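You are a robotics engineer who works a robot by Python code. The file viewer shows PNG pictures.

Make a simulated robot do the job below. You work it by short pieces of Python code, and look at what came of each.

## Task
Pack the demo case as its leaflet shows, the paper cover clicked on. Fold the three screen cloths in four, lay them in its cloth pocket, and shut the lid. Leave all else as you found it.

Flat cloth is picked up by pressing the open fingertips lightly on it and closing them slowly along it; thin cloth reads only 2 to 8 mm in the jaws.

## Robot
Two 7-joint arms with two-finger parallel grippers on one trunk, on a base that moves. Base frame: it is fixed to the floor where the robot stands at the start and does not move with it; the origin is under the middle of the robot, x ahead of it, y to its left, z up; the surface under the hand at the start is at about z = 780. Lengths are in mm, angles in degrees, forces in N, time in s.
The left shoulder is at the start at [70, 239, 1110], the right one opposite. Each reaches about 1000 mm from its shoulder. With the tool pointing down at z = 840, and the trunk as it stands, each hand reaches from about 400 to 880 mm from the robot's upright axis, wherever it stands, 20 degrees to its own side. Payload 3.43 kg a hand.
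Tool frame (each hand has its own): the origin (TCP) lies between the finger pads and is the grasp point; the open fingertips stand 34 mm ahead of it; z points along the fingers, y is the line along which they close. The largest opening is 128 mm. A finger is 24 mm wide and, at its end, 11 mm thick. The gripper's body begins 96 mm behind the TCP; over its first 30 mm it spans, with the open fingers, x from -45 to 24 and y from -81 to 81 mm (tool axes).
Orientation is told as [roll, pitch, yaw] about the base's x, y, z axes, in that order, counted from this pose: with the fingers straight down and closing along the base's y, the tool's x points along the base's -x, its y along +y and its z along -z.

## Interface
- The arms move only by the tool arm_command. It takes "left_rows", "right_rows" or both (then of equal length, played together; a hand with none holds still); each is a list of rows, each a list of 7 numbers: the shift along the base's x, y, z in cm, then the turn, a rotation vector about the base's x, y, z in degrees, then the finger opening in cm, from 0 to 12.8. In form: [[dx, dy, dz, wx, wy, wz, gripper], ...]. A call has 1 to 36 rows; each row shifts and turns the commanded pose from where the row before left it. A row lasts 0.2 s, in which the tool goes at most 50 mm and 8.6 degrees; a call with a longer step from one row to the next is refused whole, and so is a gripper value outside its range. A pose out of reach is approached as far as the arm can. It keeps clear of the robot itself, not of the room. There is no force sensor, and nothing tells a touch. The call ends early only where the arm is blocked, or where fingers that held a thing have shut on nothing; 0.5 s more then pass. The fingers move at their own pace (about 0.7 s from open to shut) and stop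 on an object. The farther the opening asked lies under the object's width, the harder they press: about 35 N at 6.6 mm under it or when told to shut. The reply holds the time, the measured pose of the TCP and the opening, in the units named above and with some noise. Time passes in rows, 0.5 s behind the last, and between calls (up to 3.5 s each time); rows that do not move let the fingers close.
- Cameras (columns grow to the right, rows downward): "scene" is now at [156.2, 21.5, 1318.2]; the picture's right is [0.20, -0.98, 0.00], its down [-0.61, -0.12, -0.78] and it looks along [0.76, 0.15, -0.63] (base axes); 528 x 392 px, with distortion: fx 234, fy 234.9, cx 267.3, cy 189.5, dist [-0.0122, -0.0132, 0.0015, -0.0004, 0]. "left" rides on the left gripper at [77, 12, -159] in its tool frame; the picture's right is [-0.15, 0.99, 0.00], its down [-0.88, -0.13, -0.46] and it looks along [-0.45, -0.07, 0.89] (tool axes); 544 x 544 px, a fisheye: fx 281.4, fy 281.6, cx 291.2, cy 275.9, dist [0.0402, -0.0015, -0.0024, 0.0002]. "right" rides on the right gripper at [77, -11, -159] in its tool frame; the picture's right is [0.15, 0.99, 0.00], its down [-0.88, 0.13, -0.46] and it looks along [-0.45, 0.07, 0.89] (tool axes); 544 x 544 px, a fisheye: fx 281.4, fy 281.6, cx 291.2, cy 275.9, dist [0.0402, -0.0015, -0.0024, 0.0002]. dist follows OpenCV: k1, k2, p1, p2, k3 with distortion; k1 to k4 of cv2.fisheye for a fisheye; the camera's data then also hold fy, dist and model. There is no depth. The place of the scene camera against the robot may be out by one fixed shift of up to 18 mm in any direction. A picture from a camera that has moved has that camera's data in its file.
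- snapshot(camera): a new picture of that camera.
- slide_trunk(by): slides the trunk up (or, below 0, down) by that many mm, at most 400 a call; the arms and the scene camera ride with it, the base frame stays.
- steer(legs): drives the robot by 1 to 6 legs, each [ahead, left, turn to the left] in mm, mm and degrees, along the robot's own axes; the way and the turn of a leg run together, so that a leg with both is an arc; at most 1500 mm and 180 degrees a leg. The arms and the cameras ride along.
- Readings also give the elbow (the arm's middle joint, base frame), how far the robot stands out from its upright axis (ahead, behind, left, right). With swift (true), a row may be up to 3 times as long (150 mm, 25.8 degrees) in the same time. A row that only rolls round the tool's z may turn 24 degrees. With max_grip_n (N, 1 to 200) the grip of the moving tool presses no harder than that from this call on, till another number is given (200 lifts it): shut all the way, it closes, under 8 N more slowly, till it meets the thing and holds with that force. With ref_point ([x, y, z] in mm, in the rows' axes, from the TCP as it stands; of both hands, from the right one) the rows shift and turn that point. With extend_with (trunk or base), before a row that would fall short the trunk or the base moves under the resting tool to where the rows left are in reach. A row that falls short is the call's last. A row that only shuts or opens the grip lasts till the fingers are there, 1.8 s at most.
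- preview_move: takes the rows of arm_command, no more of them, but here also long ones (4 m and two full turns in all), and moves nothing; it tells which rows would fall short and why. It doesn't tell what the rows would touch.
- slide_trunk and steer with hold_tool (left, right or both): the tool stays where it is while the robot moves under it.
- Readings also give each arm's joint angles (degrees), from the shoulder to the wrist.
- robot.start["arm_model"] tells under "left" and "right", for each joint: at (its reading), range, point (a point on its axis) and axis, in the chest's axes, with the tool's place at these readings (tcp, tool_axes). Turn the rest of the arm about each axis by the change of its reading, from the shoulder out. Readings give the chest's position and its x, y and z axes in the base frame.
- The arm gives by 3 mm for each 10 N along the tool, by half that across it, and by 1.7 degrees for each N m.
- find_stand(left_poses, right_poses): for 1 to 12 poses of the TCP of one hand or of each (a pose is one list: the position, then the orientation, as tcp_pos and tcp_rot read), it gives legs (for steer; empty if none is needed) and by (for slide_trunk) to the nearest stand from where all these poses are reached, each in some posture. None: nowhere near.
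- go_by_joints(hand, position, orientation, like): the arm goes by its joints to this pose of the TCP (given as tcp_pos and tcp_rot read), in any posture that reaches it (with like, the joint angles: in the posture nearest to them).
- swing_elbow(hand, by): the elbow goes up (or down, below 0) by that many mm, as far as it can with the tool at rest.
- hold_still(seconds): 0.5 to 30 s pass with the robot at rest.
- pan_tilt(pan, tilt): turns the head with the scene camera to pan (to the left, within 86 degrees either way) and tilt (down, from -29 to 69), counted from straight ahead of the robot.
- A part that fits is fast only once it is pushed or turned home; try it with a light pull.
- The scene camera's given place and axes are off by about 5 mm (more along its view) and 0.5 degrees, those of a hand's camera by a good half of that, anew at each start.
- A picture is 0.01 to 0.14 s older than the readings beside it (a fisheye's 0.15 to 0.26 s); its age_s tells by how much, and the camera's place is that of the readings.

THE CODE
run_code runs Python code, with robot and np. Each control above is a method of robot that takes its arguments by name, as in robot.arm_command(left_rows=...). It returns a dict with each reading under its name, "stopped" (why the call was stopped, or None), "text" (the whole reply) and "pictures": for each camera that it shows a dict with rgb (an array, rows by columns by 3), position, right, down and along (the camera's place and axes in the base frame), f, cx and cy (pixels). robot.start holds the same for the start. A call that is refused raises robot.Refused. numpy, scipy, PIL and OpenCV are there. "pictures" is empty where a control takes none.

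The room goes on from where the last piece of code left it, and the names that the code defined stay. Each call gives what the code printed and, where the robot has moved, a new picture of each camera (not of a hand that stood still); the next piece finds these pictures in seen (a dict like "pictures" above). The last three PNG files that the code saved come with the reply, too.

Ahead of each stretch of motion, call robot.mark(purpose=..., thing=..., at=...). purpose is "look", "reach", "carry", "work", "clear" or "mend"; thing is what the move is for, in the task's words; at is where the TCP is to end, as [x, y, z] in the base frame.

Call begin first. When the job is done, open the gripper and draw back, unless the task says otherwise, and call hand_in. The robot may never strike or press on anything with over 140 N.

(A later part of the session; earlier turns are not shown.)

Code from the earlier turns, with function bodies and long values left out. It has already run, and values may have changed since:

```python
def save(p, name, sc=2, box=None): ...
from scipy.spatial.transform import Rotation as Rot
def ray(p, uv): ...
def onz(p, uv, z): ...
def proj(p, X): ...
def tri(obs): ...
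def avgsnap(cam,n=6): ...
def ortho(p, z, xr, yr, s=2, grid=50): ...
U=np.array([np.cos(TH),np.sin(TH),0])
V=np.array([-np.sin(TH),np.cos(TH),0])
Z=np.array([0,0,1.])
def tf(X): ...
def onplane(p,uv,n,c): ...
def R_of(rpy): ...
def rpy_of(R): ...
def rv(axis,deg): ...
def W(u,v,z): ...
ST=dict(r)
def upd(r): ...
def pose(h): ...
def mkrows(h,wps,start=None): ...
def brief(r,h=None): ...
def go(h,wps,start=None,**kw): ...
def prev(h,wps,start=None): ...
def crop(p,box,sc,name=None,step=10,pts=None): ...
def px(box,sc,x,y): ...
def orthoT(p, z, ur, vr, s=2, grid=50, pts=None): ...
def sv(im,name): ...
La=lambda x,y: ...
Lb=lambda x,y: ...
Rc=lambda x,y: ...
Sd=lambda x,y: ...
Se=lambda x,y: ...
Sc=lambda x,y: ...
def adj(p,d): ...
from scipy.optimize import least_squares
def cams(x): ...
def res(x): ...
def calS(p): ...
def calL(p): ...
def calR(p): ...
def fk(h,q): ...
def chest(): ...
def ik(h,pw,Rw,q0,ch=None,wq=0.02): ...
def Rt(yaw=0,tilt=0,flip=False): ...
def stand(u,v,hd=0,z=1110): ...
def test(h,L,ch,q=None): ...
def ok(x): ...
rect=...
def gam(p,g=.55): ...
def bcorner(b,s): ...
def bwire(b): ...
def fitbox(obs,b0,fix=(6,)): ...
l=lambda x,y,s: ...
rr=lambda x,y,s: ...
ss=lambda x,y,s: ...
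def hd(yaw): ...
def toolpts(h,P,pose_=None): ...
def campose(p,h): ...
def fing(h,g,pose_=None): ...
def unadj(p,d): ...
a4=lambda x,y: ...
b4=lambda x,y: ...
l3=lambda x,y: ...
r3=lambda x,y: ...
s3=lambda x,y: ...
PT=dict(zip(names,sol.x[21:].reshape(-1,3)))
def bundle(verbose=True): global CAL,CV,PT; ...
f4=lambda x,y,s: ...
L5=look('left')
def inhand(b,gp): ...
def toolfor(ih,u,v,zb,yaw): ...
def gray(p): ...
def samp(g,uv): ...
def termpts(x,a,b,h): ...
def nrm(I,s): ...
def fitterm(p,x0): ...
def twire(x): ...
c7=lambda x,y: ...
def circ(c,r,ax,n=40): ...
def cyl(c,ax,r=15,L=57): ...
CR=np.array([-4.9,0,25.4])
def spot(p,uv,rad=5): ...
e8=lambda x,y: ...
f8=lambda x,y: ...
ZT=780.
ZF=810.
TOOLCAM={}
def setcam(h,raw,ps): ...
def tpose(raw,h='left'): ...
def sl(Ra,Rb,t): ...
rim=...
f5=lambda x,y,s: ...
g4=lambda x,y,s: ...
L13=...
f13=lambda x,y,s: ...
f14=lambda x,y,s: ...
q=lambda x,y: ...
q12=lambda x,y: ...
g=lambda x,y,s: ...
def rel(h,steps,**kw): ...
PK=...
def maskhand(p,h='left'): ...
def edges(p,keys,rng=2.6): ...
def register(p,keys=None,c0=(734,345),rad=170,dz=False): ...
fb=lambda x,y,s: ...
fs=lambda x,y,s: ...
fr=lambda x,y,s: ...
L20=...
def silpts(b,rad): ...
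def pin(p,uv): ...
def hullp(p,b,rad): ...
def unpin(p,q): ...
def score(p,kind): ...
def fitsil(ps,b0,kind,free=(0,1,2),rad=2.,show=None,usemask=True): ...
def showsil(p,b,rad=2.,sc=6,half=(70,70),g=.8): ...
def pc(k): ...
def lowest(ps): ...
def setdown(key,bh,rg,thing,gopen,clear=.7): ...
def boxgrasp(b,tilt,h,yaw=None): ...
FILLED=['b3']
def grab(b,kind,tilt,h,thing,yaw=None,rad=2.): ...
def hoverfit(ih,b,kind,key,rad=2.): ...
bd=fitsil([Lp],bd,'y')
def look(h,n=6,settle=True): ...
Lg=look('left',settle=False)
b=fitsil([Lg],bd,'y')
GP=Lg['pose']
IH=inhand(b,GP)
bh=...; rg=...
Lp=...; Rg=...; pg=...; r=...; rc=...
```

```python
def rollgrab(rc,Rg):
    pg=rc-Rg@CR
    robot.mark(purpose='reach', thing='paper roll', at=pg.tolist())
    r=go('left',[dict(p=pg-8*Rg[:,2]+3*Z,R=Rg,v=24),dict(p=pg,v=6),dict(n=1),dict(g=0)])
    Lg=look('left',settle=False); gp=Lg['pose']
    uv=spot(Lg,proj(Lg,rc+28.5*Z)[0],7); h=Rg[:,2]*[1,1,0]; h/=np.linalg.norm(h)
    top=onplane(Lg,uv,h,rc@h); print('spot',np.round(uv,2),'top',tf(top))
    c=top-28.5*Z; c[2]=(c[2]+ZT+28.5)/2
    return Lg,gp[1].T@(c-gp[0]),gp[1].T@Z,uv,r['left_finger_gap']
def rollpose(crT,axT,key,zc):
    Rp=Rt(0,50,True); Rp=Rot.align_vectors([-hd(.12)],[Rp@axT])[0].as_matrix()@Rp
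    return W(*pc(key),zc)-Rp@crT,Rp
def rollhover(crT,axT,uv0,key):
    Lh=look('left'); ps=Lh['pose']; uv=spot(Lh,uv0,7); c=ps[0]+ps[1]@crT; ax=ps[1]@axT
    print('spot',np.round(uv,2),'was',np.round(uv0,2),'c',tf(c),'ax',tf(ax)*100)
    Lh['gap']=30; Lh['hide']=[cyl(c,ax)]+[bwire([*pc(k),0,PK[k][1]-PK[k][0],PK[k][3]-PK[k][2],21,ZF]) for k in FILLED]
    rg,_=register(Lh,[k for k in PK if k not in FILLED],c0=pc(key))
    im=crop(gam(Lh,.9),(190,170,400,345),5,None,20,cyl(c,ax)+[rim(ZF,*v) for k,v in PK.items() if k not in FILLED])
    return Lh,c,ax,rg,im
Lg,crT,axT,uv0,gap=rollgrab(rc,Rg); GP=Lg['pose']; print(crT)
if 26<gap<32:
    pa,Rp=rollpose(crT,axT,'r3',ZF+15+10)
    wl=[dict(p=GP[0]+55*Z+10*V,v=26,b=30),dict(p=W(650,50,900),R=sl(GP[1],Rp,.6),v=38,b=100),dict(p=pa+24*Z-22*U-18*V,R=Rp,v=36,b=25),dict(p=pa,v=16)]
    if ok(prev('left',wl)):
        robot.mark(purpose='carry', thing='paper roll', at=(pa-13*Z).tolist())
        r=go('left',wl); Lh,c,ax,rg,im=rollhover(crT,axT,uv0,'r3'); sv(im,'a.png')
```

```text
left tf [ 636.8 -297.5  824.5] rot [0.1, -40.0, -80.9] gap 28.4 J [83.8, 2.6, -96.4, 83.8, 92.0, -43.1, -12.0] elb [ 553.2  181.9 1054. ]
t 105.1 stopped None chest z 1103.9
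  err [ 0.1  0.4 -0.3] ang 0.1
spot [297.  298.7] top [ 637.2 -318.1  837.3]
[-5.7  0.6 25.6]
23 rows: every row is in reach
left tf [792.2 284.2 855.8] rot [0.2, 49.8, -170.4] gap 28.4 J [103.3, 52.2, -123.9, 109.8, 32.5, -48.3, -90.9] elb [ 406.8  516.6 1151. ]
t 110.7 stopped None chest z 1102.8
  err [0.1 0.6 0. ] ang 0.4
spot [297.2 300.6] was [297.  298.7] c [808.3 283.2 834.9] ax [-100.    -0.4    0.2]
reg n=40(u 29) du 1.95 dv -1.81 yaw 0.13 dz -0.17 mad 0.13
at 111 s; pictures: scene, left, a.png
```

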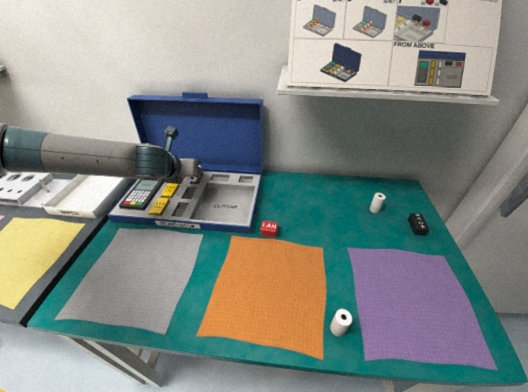

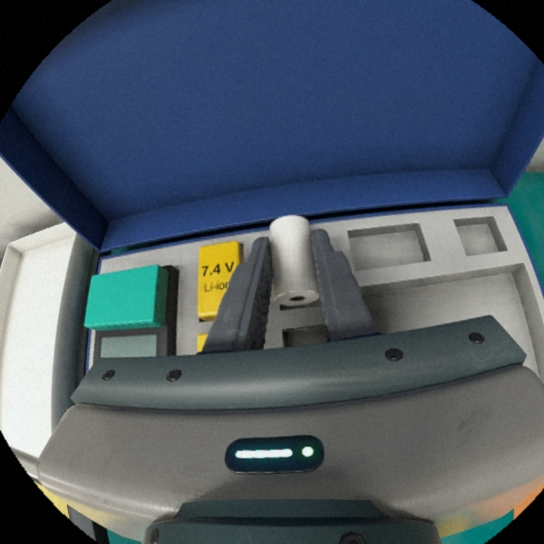

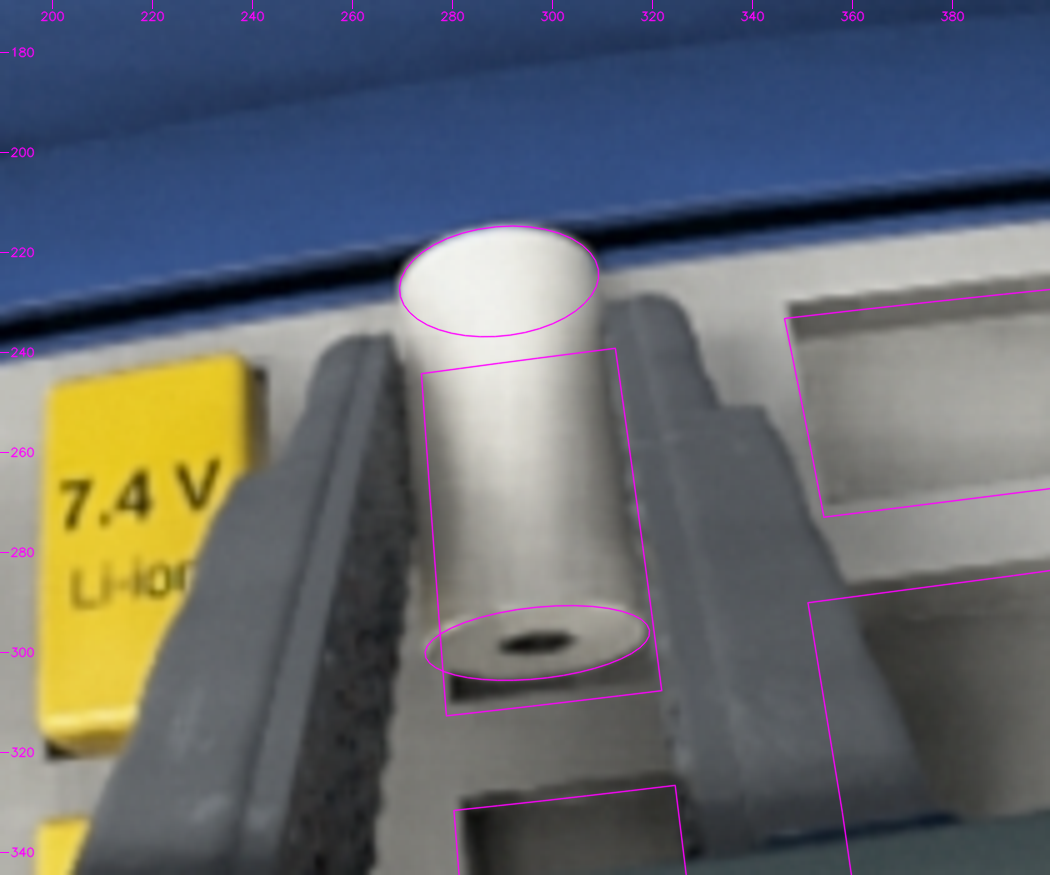

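```python
sv(orthoT(gam(Lh,.8),ZF,(740,860),(170,380),7,10,[rect(*v) for v in PK.values()]),'a.png')
q=lambda x,y:px((190,170),5,x,y)
np.set_printoptions(precision=2)
print(tf(onz(Lh,[q(448,704),q(459,799),q(677,773),q(789,303),q(826,506)],ZF)), PK['r3'],PK['r2'],PK['ad'])
print(tf(onplane(Lh,q(536,643),V,283.2)), tf(onz(Lh,q(536,643),c[2])), tf(c+28.5*ax))
np.set_printoptions(precision=1)
```

```text
[[780.39 298.86 810.  ]
 [765.66 298.33 810.  ]
 [765.83 266.05 810.  ]
 [842.08 236.76 810.  ]
 [804.83 237.4  810.  ]] [778.6585005341801, 837.541686228921, 266.814411538788, 299.3122937837179] [705.0272899173137, 764.1088512224678, 266.6036880026872, 299.2816598149642] [803.0967816219717, 839.3080857471048, 174.40304824677244, 238.1183586095055]
[779.86 283.2  835.75] [780.14 283.25 834.9 ] [779.8  283.12 834.96]
at 111 s; pictures: a.png
```

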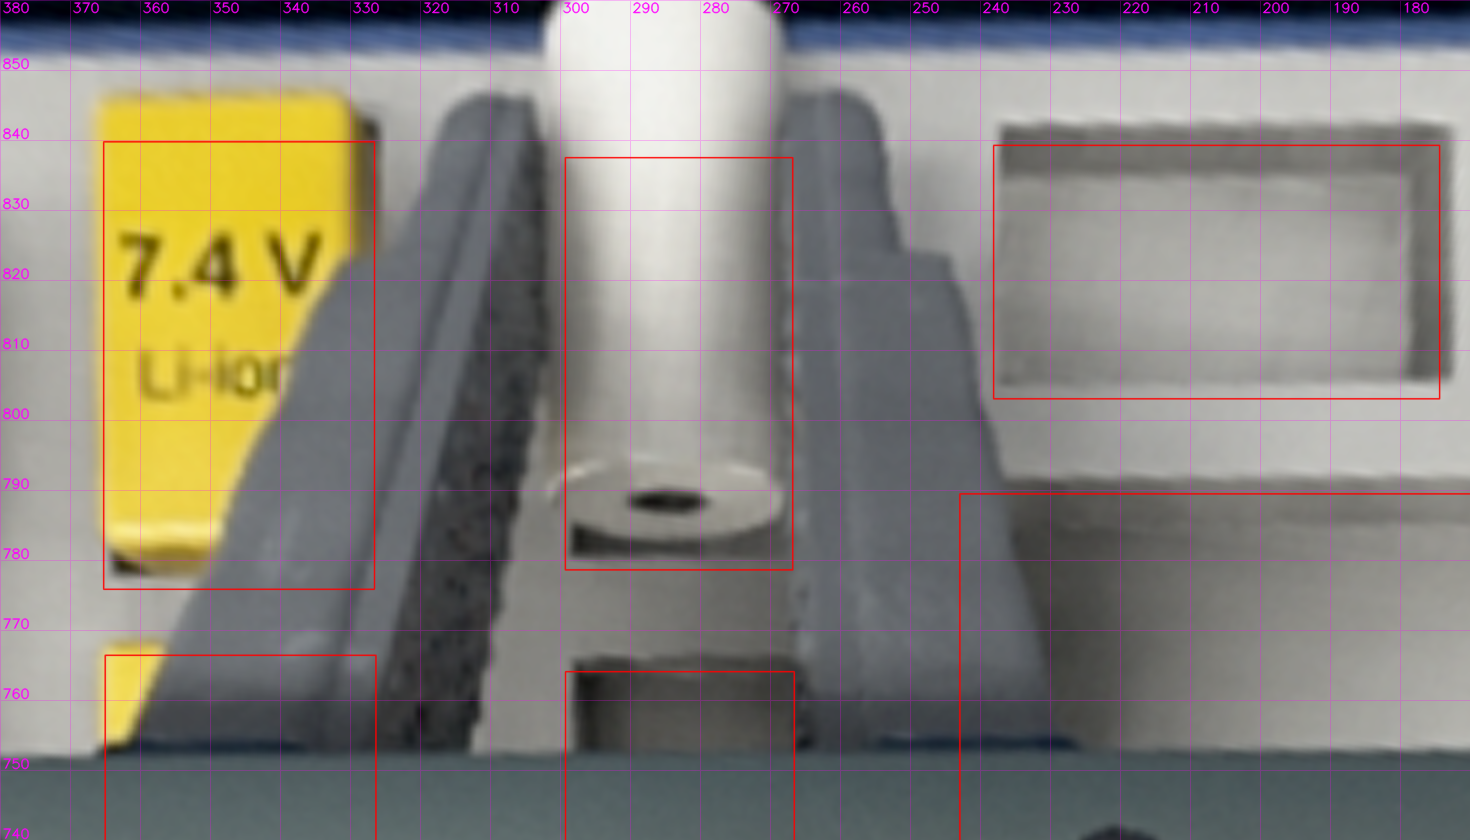

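```python
def regfull(p,keys=None,sig=(2.,.4)):
    "6-dof correction of the view (about the TCP) from the pocket edges; returns corrected view"
    keys=keys or [k for k in PK if k not in FILLED]; q=dict(p); ps0=p['pose']; x=np.zeros(6)
    def mk(x):
        Rr=Rot.from_rotvec(np.radians(x[3:])).as_matrix(); q=dict(p); q['position']=ps0[0]+x[:3]+Rr@(p['position']-ps0[0])
        for k in('right','down','along'): q[k]=Rr@p[k]
        q['pose']=(ps0[0]+x[:3],Rr@ps0[1]); return q
    for rng in(4.5,2.5,2):
        q=mk(x); E=edges(q,keys,rng)
        P=np.array([(PK[k][j]+o)*U+c*V+ZF*Z if j<2 else c*U+(PK[k][j]+o)*V+ZF*Z for k,j,c,o,s,mp in E]); uv=proj(q,P)
        isu=np.array([e[1]<2 for e in E]); val=np.array([PK[e[0]][e[1]] for e in E]); w=1/np.array([e[5] for e in E])
        def res(x):
            T=tf(onz(mk(x),uv,ZF)); return np.r_[w*(np.where(isu,T[:,0],T[:,1])-val)/.35,x[:3]/sig[0],x[3:]/sig[1]]
        so=least_squares(res,x,loss='soft_l1'); x=so.x
    print('regfull n=%d(u %d)'%(len(E),isu.sum()),'shift',np.round(tf(x[:3]),2).tolist(),'rot',np.round(tf(x[3:]),2).tolist(),'mad %.2f'%np.median(np.abs(so.fun[:-6])*.35))
    return mk(x)
Lr=regfull(Lh); ps=Lr['pose']; print(tf(ps[0]+ps[1]@crT),pc('r3'),lowest(ps))
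sv(orthoT(gam(Lr,.8),ZF,(740,860),(70,380),5,10,[rect(*v) for v in PK.values()]),'a.png')
```

```text
regfull n=60(u 46) shift [-1.31, 0.95, -1.16] rot [0.05, 0.34, -0.12] mad 0.20
[806.9 284.2 833.6] (808.1000933815506, 283.06335266125296) 823.3634491249655
at 111 s; pictures: a.png
```

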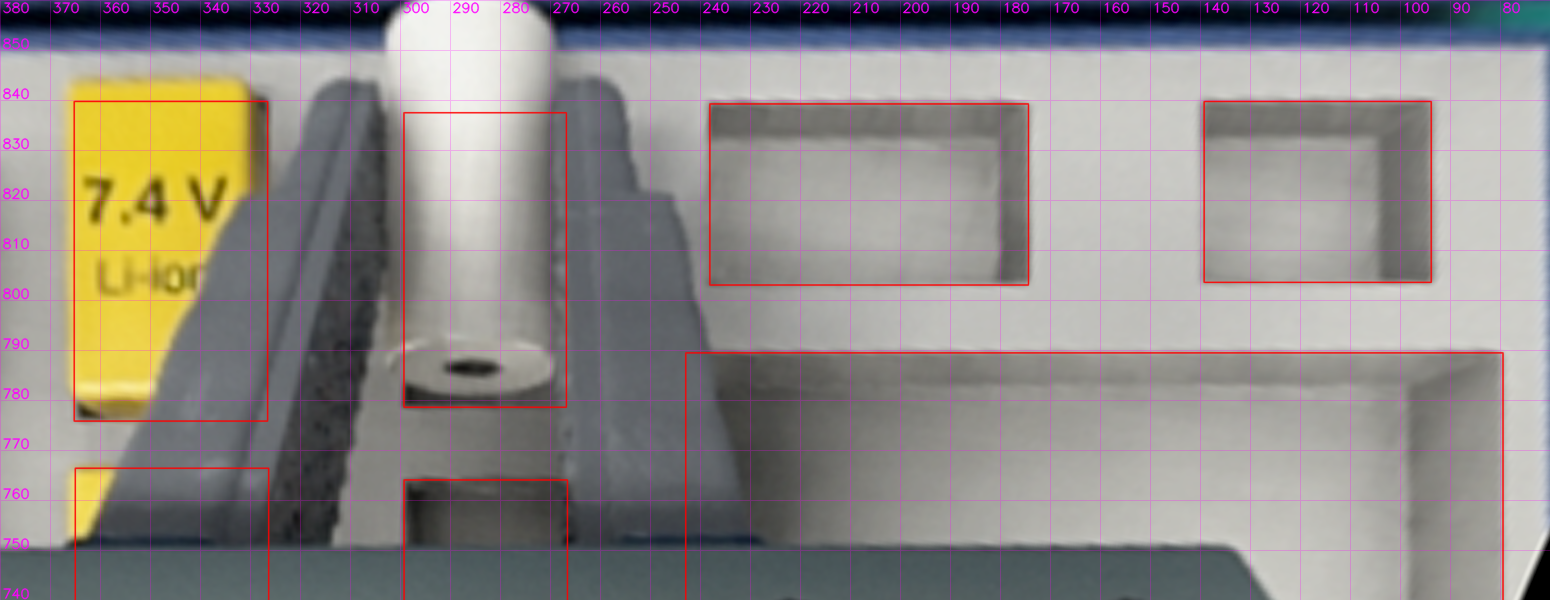

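```python
def rolldown(Lr,crT,key,du=0):
    ps=Lr['pose']; c=ps[0]+ps[1]@crT; d=W(pc(key)[0]+du,pc(key)[1],0)-c*[1,1,0]; dz=ZF+.8-lowest(ps); print('corr',tf(d),dz)
    p0,R0_=pose('left')
    robot.mark(purpose='carry', thing='paper roll', at=(p0+d+dz*Z).tolist())
    return go('left',[dict(p=p0+d+dz*.3*Z,n=1),dict(p=p0+d+dz*Z,v=3.5)])
r=rolldown(Lr,crT,'r3',-.15)
Lh,c,ax,rg,im=rollhover(crT,axT,uv0,'r3'); Lr=regfull(Lh); ps=Lr['pose']; print(tf(ps[0]+ps[1]@crT),pc('r3'),lowest(ps))
crop(gam(Lr,.7),(240,200,360,330),9,'a.png',20,cyl(ps[0]+ps[1]@crT,ps[1]@axT))
```

```text
corr [ 1.1 -1.1  0. ] -12.563449124965587
left tf [793.8 282.1 843.3] rot [0.2, 49.9, -170.4] gap 28.4 J [101.5, 51.7, -123.6, 109.1, 30.8, -48.1, -89.7] elb [ 410.5  514.  1143. ]
t 112.4 stopped None chest z 1102.8
  err [ 0.4 -0.6  0.1] ang 0.2
spot [296.9 300.3] was [297.  298.7] c [809.9 281.7 822.2] ax [-100.    -0.4    0.2]
reg n=36(u 23) du 1.94 dv -1.71 yaw 0.15 dz -0.03 mad 0.22
regfull n=58(u 45) shift [-1.42, 0.96, -1.18] rot [0.0, 0.28, -0.17] mad 0.22
[808.4 282.6 820.9] (808.1000933815506, 283.06335266125296) 810.6695184438826
at 113 s; pictures: scene, left, a.png
```

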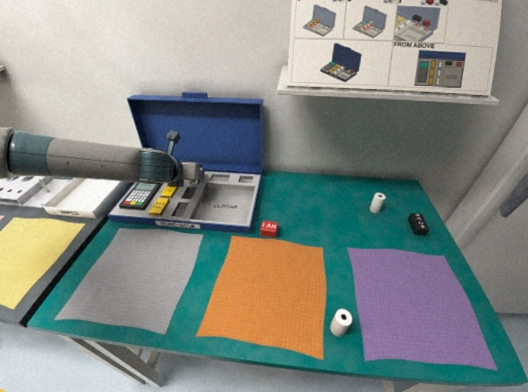

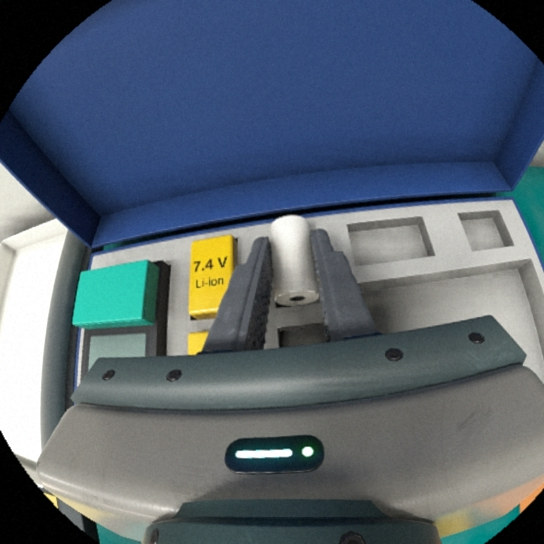

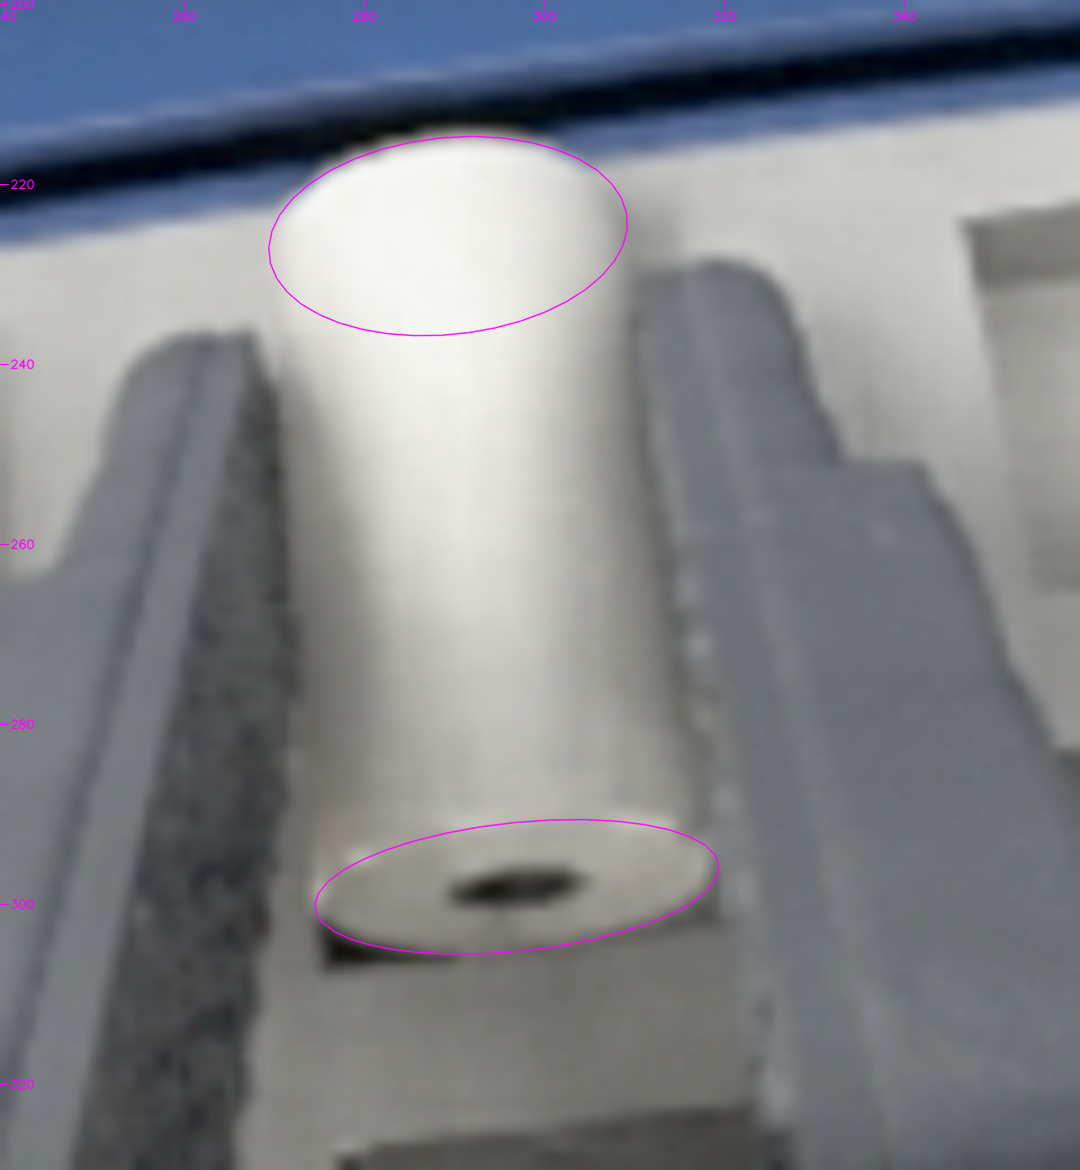

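```python
p0,R0_=pose('left')
robot.mark(purpose='clear', thing='paper roll', at=(p0+40*Z-20*U).tolist())
r=go('left',[dict(g=38),dict(n=1)]); FILLED.append('r3')
Lq=look('left',4); im1=crop(gam(Lq,.8),(220,180,370,330),5)
sv(im1,'b.png')
rc=PT['roll4']-28.5*Z
Rg=Rt(-90,40); pg=rc-Rg@CR; pre=pg-40*Rg[:,2]+15*Z
wl=[dict(p=p0+42*Z-22*U,v=22,b=20),dict(p=W(690,60,895),R=sl(R0_,Rg,.7),g=56,b=70),dict(p=W(735,-170,880),R=Rg,b=60),dict(p=pre,R=Rg)]
x=prev('left',wl+[dict(p=pg)])
rows,poses=mkrows('left',wl)
for p_,R_,g_ in poses: print(tf(p_).round(0),'wrist',tf(p_-236*R_[:,2]).round(0))
```

```text
left tf [793.4 282.8 843.2] rot [0.1, 49.8, -170.5] gap 38.4 J [101.6, 51.8, -123.7, 109.1, 30.9, -48.1, -89.9] elb [ 410.5  514.  1143. ]
t 113.7 stopped None chest z 1102.8
  err [-0.5  0.5  0.2] ang 0.2
25 rows: every row is in reach
[786. 283. 857.] wrist [ 606.  283. 1009.]
[779. 282. 871.] wrist [ 599.  283. 1023.]
[772. 278. 882.] wrist [ 592.  278. 1034.]
[764. 262. 886.] wrist [ 596.  261. 1052.]
[757. 242. 887.] wrist [ 602.  242. 1065.]
[750. 222. 888.] wrist [ 609.  224. 1077.]
[742. 201. 889.] wrist [ 616.  209. 1088.]
[735. 181. 890.] wrist [ 623.  195. 1097.]
[727. 161. 890.] wrist [ 631.  183. 1105.]
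[720. 141. 891.] wrist [ 638.  173. 1110.]
[712. 121. 892.] wrist [ 645.  163. 1114.]
[705. 100. 893.] wrist [ 650.  156. 1116.]
[699.  79. 894.] wrist [ 657.  147. 1116.]
[697.  52. 893.] wrist [ 666.  135. 1112.]
[699.  20. 892.] wrist [ 676.  114. 1107.]
[705. -17. 890.] wrist [ 689.   89. 1100.]
[712. -55. 888.] wrist [ 702.   63. 1092.]
[720. -93. 885.] wrist [ 714.   36. 1082.]
[ 727. -131.  882.] wrist [ 725.    9. 1072.]
[ 735. -166.  880.] wrist [ 735.  -15. 1061.]
[ 742. -198.  877.] wrist [ 742.  -47. 1058.]
[ 748. -227.  874.] wrist [ 748.  -76. 1054.]
[ 755. -256.  871.] wrist [ 755. -104. 1051.]
at 114 s; pictures: scene, left, b.png
```

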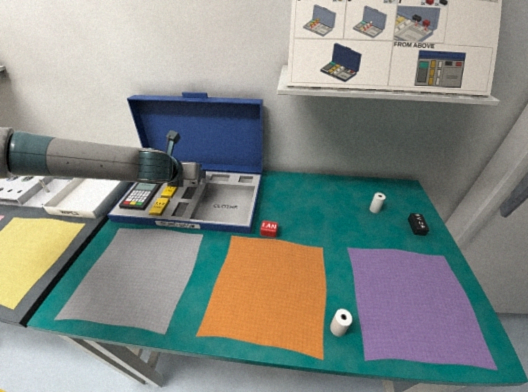

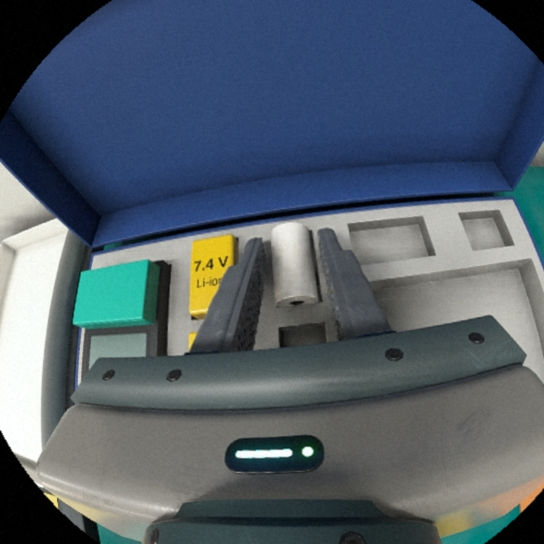

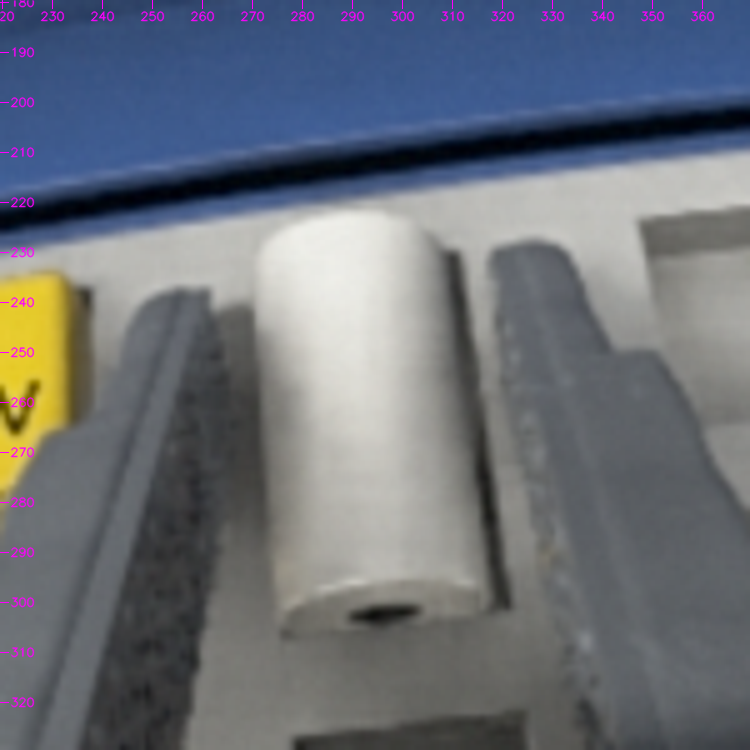

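```python
wl=[dict(p=p0+42*Z-22*U,v=22,b=20),dict(p=W(670,60,890),R=sl(R0_,Rg,.72),g=56,b=70),dict(p=W(705,-160,874),R=Rg,b=60),dict(p=pre,R=Rg)]
if ok(prev('left',wl+[dict(p=pg)])):
    robot.mark(purpose='reach', thing='paper roll', at=pg.tolist())
    r=go('left',wl); Lp=look('left')
    crop(gam(Lp,.9),(220,150,370,300),5,'a.png',20,cyl(rc,Z))
```

```text
26 rows: every row is in reach
left tf [ 754.4 -255.9  869.6] rot [-0.1, -39.9, -80.5] gap 56.4 J [87.3, 1.2, -95.4, 61.3, 114.5, -50.4, -39.8] elb [ 555.5  171.4 1090. ]
t 119.7 stopped None chest z 1113.0
  err [-0.3  0.2 -0.9] ang 0.3
at 120 s; pictures: scene, left, a.png
```

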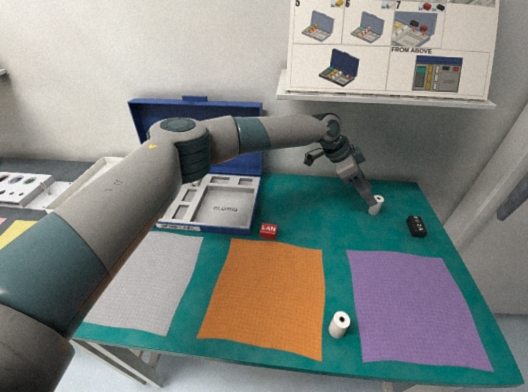

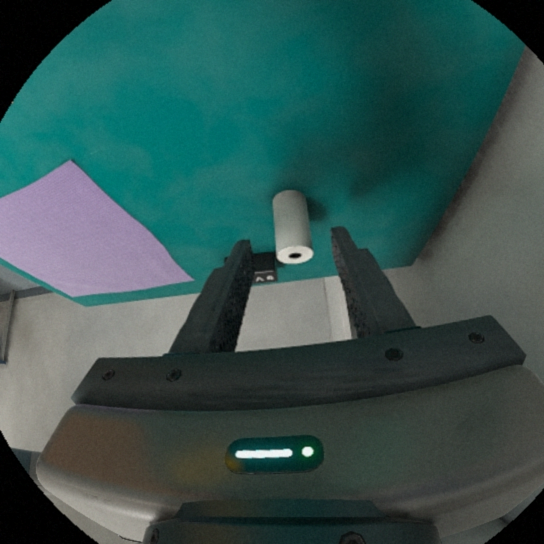

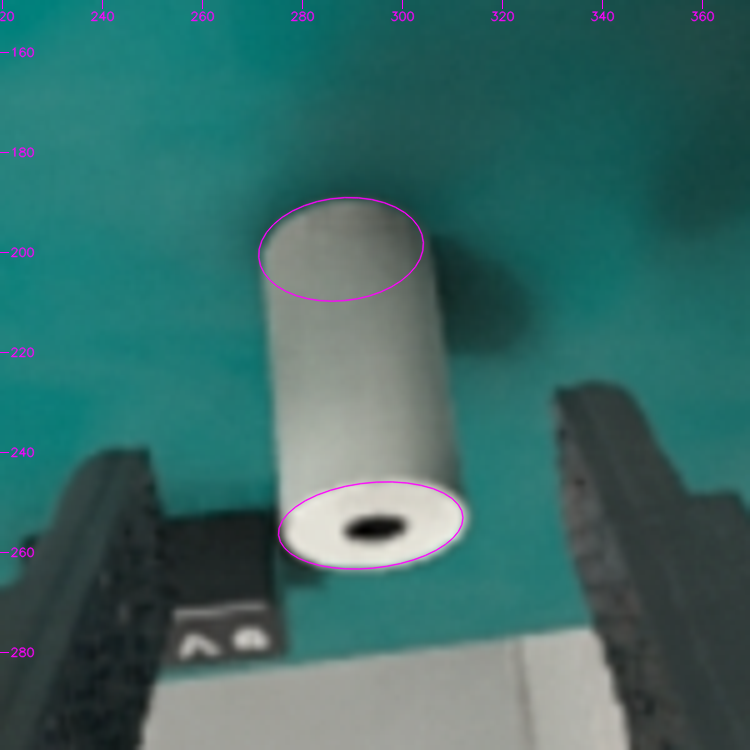

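```python
Lg,crT,axT,uv0,gap=rollgrab(rc,Rg); GP=Lg['pose']; print(crT)
OFF=1.3*U-1.0*V+1.2*Z
if 26<gap<32:
    pa,Rp=rollpose(crT,axT,'r2',ZF+15+10); pa=pa+OFF
    wl=[dict(p=GP[0]+40*Z+20*V-8*U,v=22,b=25),dict(p=W(690,-150,874),v=38,b=60),dict(p=W(660,70,890),R=sl(GP[1],Rp,.4),v=38,b=80),dict(p=pa+28*Z-14*U-18*V,R=Rp,v=36,b=25),dict(p=pa,v=16)]
    if ok(prev('left',wl)):
        robot.mark(purpose='carry', thing='paper roll', at=(pa-13*Z).tolist())
        r=go('left',wl); Lh,c,ax,rg,im=rollhover(crT,axT,uv0,'r2'); Lr=regfull(Lh); ps=Lr['pose']; print(tf(ps[0]+ps[1]@crT),pc('r2'),lowest(ps))
        crop(gam(Lr,.8),(160,130,480,350),4,'a.png',20,cyl(ps[0]+ps[1]@crT,ps[1]@axT)+[rim(ZF,*v) for k,v in PK.items()])
```

```text
left tf [ 755.4 -282.1  824.9] rot [-0.1, -39.8, -80.7] gap 28.4 J [82.8, -3.2, -94.9, 54.6, 112.7, -49.7, -43.0] elb [ 549.1  138.  1057. ]
t 122.6 stopped None chest z 1113.0
  err [ 0.8 -0.3  0. ] ang 0.2
spot [296.4 297.8] top [ 755.6 -301.9  837.2]
[-4.8  0.4 25.5]
27 rows: every row is in reach
left tf [719.5 282.6 856.1] rot [-0.2, 49.8, -170.8] gap 28.4 J [101.7, 58.7, -122.7, 123.0, 26.7, -56.4, -88.0] elb [ 370.   545.9 1141. ]
t 129.3 stopped None chest z 1108.2
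  err [ 0.1  0.3 -0.1] ang 0.4
spot [296.5 299. ] was [296.4 297.8] c [735.8 282.  836. ] ax [-100.    -0.     0.4]
reg n=48(u 22) du 1.62 dv -1.25 yaw 0.20 dz 1.01 mad 0.10
regfull n=74(u 46) shift [-0.95, 1.08, -0.97] rot [0.08, 0.21, -0.17] mad 0.14
[734.8 283.  835. ] (734.5680705698908, 282.94267390882567) 823.9541587555992
at 130 s; pictures: scene, left, a.png
```

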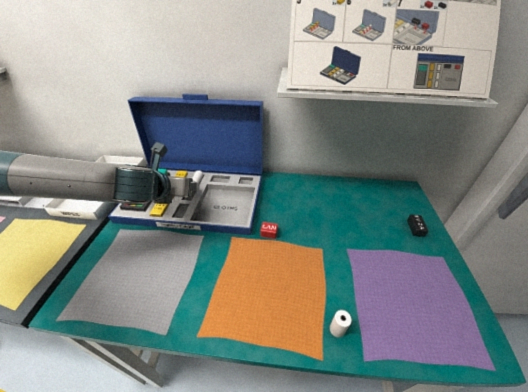

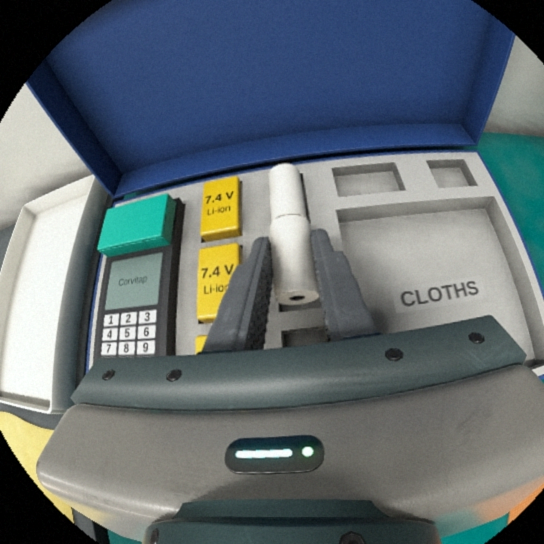

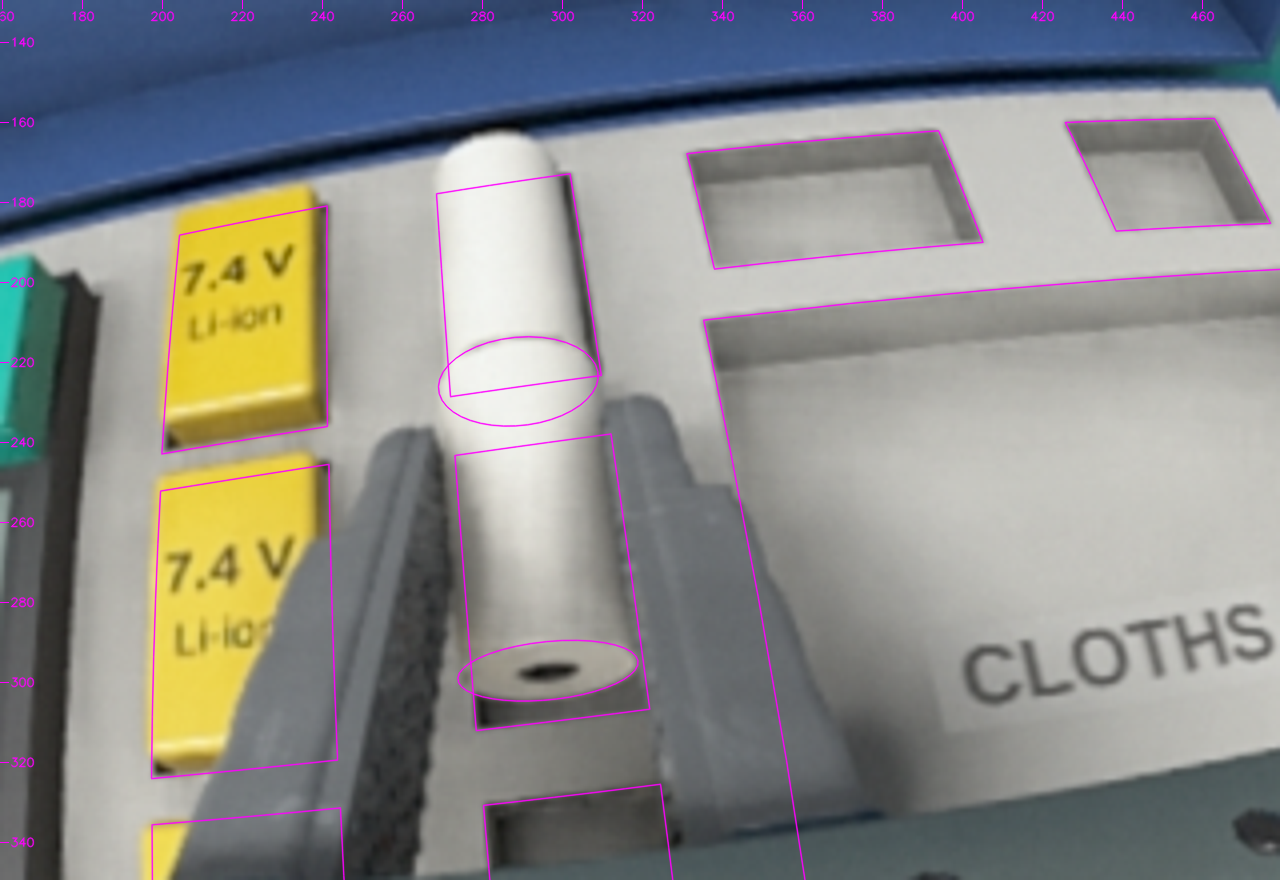

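```python
r=rolldown(Lr,crT,'r2',-.1)
p0,R0_=pose('left')
robot.mark(purpose='clear', thing='paper roll', at=(p0+40*Z-20*U).tolist())
r=go('left',[dict(n=1),dict(g=38),dict(n=1)]); FILLED.append('r2')
Lq=look('left',4,False); im1=crop(gam(Lq,.8),(220,180,370,330),5)
rc=PT['roll1']-28.5*Z
Rg=Rt(-108,40); pg=rc-Rg@CR; pre=pg-40*Rg[:,2]+15*Z
wl=[dict(p=p0+42*Z-18*U,v=22,b=20),dict(p=W(560,70,900),R=sl(R0_,Rg,.65),g=56,b=90),dict(p=pre,R=Rg)]
if ok(prev('left',wl+[dict(p=pg)])):
    robot.mark(purpose='reach', thing='paper roll', at=pg.tolist())
    r=go('left',wl); Lp=look('left')
    sv(np.hstack([im1,crop(gam(Lp,.9),(220,150,370,300),5,None,20,cyl(rc,Z))]),'a.png')
```

```text
corr [-0.3 -0.1  0. ] -13.15415875559927
left tf [718.9 282.1 843.3] rot [-0.2, 49.8, -170.8] gap 28.4 J [99.9, 58.5, -122.6, 122.5, 24.8, -56.3, -86.9] elb [ 373.   545.4 1134. ]
t 131.0 stopped None chest z 1108.2
  err [-0.2 -0.2  0.4] ang 0.2
left tf [718.7 282.6 843.5] rot [-0.2, 49.8, -170.8] gap 38.4 J [100.0, 58.5, -122.7, 122.5, 24.9, -56.2, -87.1] elb [ 372.   545.5 1134. ]
t 131.8 stopped None chest z 1108.2
  err [-0.2  0.5  0.2] ang 0.0
21 rows: every row is in reach
left tf [ 412.9 -105.2  870.1] rot [-0.4, -39.9, -98.9] gap 56.4 J [90.7, 28.0, -102.0, 133.8, 84.4, -41.3, -3.2] elb [ 519.5  367.7 1109. ]
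t 137.0 stopped None chest z 1110.8
  err [ 0.1 -0.4 -0.4] ang 0.5
at 137 s; pictures: scene, left, a.png
```

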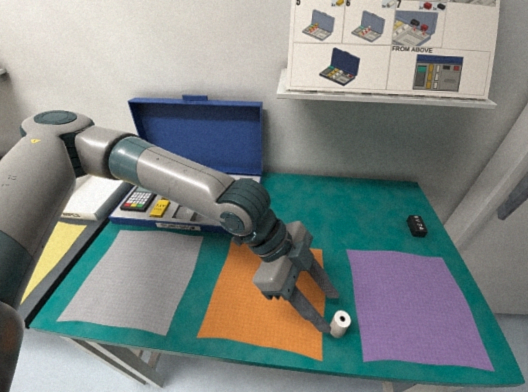

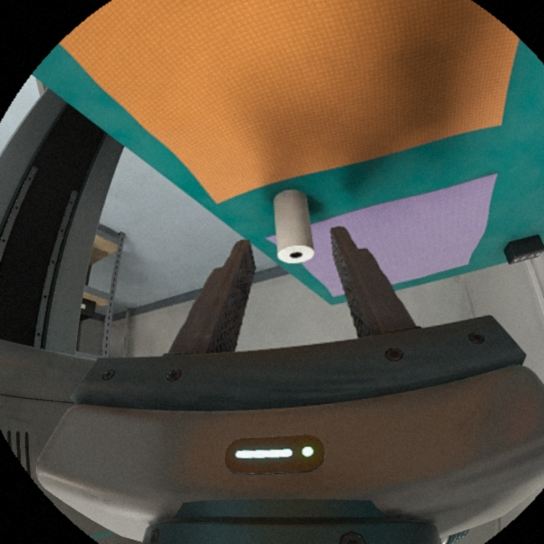

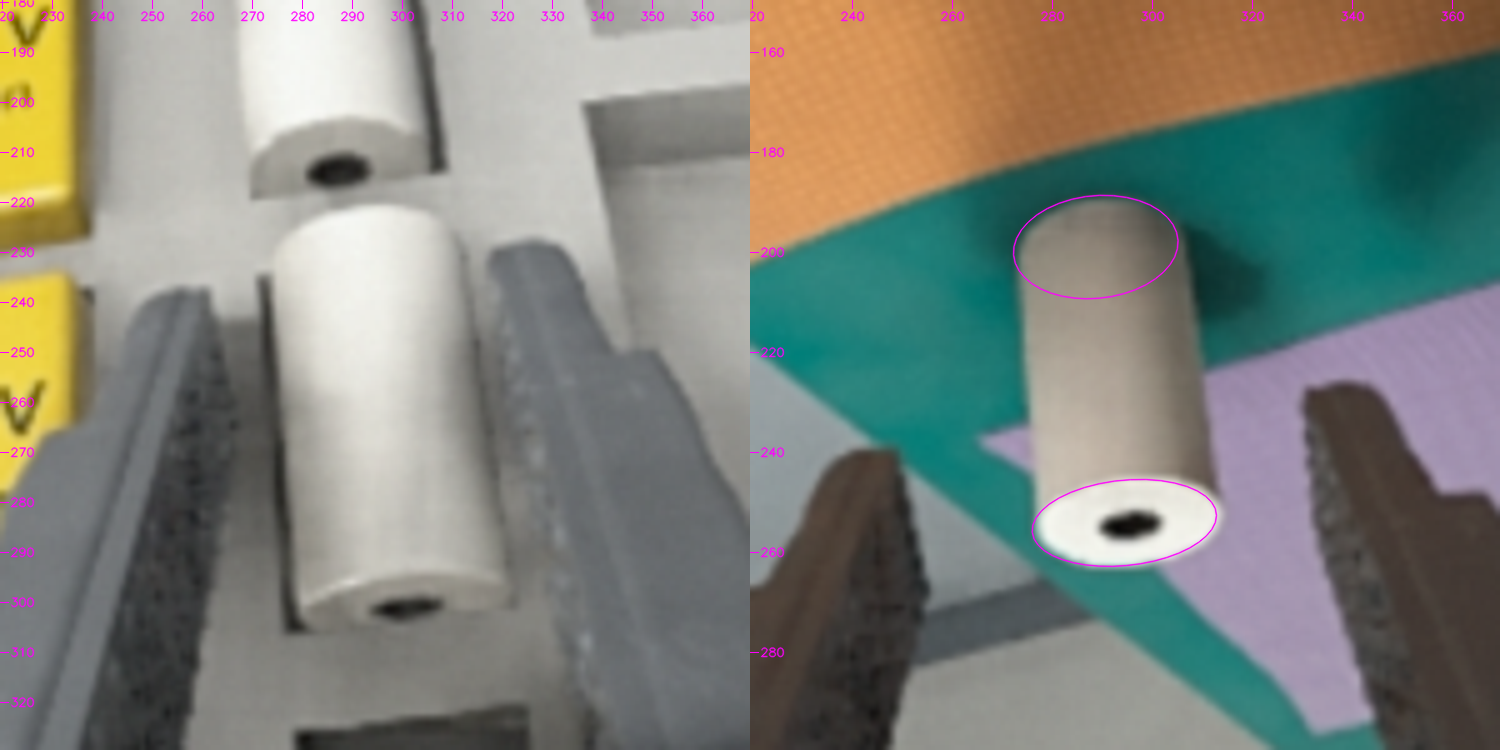

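```python
Lg,crT,axT,uv0,gap=rollgrab(rc+.7*U,Rg); GP=Lg['pose']; print(crT)
if 26<gap<32:
    pa,Rp=rollpose(crT,axT,'r1',ZF+15+10); pa=pa+OFF
    wl=[dict(p=GP[0]+55*Z+10*V+10*U,v=26,b=30),dict(p=W(560,80,895),R=sl(GP[1],Rp,.5),v=38,b=90),dict(p=pa+28*Z-12*U-18*V,R=Rp,v=36,b=25),dict(p=pa,v=16)]
    if ok(prev('left',wl)):
        robot.mark(purpose='carry', thing='paper roll', at=(pa-13*Z).tolist())
        r=go('left',wl); Lh,c,ax,rg,im=rollhover(crT,axT,uv0,'r1'); Lr=regfull(Lh); ps=Lr['pose']; print(tf(ps[0]+ps[1]@crT),pc('r1'),lowest(ps))
        crop(gam(Lr,.8),(160,110,480,350),4,'a.png',20,cyl(ps[0]+ps[1]@crT,ps[1]@axT)+[rim(ZF,*v) for k,v in PK.items()])
```

```text
left tf [ 405.4 -129.   825.1] rot [-0.1, -40.0, -98.7] gap 28.4 J [84.9, 24.0, -104.1, 131.7, 74.2, -41.2, 1.9] elb [ 528.1  339.9 1067. ]
t 139.5 stopped None chest z 1110.8
  err [-0.1  0.3  0.3] ang 0.1
spot [297.3 298.4] top [ 399.6 -148.5  837.6]
[-5.3  0.9 25.7]
22 rows: every row is in reach
left tf [647.4 281.9 856.3] rot [0.3, 49.9, -170.7] gap 28.4 J [100.6, 64.9, -123.1, 135.0, 21.8, -63.1, -85.9] elb [ 332.4  570.2 1130. ]
t 145.1 stopped None chest z 1109.3
  err [ 1.2 -0.7 -0.4] ang 0.4
spot [297.  298.7] was [297.3 298.4] c [663.9 280.4 836.2] ax [-100.     0.5    0.1]
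reg n=29(u 6) du 2.23 dv -1.68 yaw 0.00 dz 0.31 mad 0.14
regfull n=91(u 43) shift [-0.96, 1.7, -1.26] rot [0.01, 0.08, -0.13] mad 0.10
[662.9 282.1 834.9] (661.1241939673652, 282.7644614787374) 824.4401852491415
at 146 s; pictures: scene, left, a.png
```

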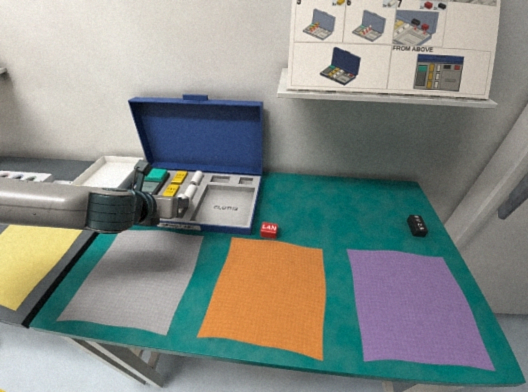

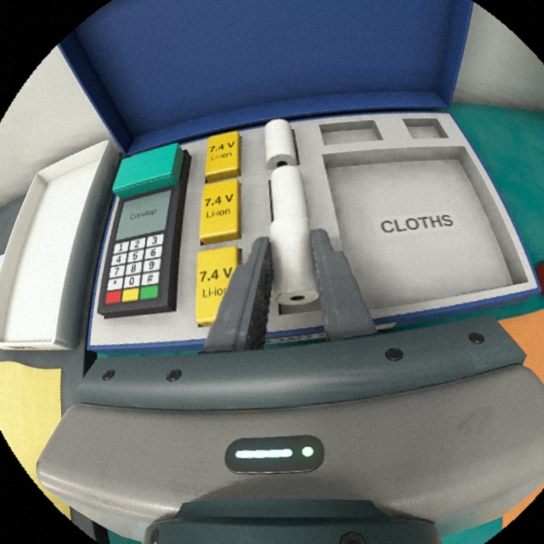

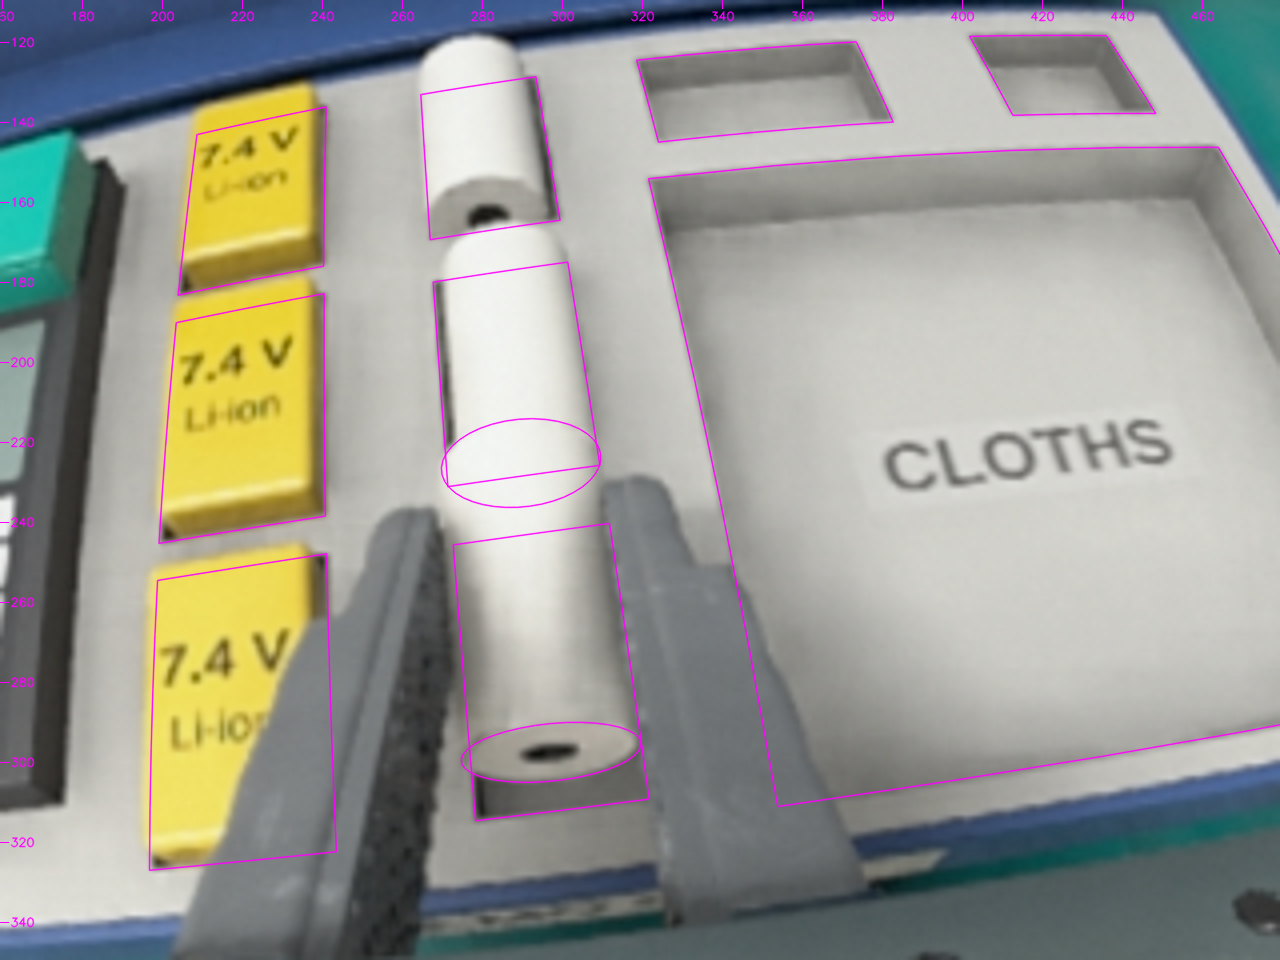

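```python
r=rolldown(Lr,crT,'r1',-.1)
p0,R0_=pose('left')
robot.mark(purpose='clear', thing='paper roll', at=(p0+40*Z-20*U).tolist())
r=go('left',[dict(n=1),dict(g=38),dict(n=1)]); FILLED.append('r1')
Lq=look('left',4,False); im1=crop(gam(Lq,.8),(220,180,370,330),4)
LAN=fitsil([L13,L20,CV['L'],CV['L3']],[632,18,-3,34,43,30,ZT],'r',(0,1,2,3,4,5))
AD=fitsil([CV['L4'],calL(L5['raw']),Lp],[690,-400,0,61,34,28,ZT],'k',(0,1,2,3,4,5),rad=2.)
sv(np.hstack([im1,showsil(L13,LAN,sc=5,half=(55,60)),showsil(CV['L4'],AD,sc=5,half=(55,60),g=.5)]),'a.png')
```

```text
corr [-1.9  0.7  0. ] -13.640185249141496
left tf [645.  282.  842.8] rot [0.3, 49.9, -170.7] gap 28.4 J [98.5, 64.7, -123.3, 134.7, 19.4, -63.0, -84.7] elb [ 334.4  569.9 1123. ]
t 146.7 stopped None chest z 1109.3
  err [-0.8 -0.1 -0.3] ang 0.2
left tf [645.5 282.4 842.9] rot [0.3, 49.8, -170.7] gap 38.4 J [98.6, 64.7, -123.3, 134.6, 19.6, -62.9, -84.9] elb [ 334.4  569.9 1123. ]
t 147.7 stopped None chest z 1109.3
  err [0.5 0.4 0.1] ang 0.1
sil [629.55, 15.12, -4.4, 33.07, 43.8, 27.27, 780.0] n 400 mad 0.34
sil [694.42, -407.47, -2.08, 61.17, 33.1, 27.94, 780.0] n 210 mad 0.23
at 148 s; pictures: scene, left, a.png
```

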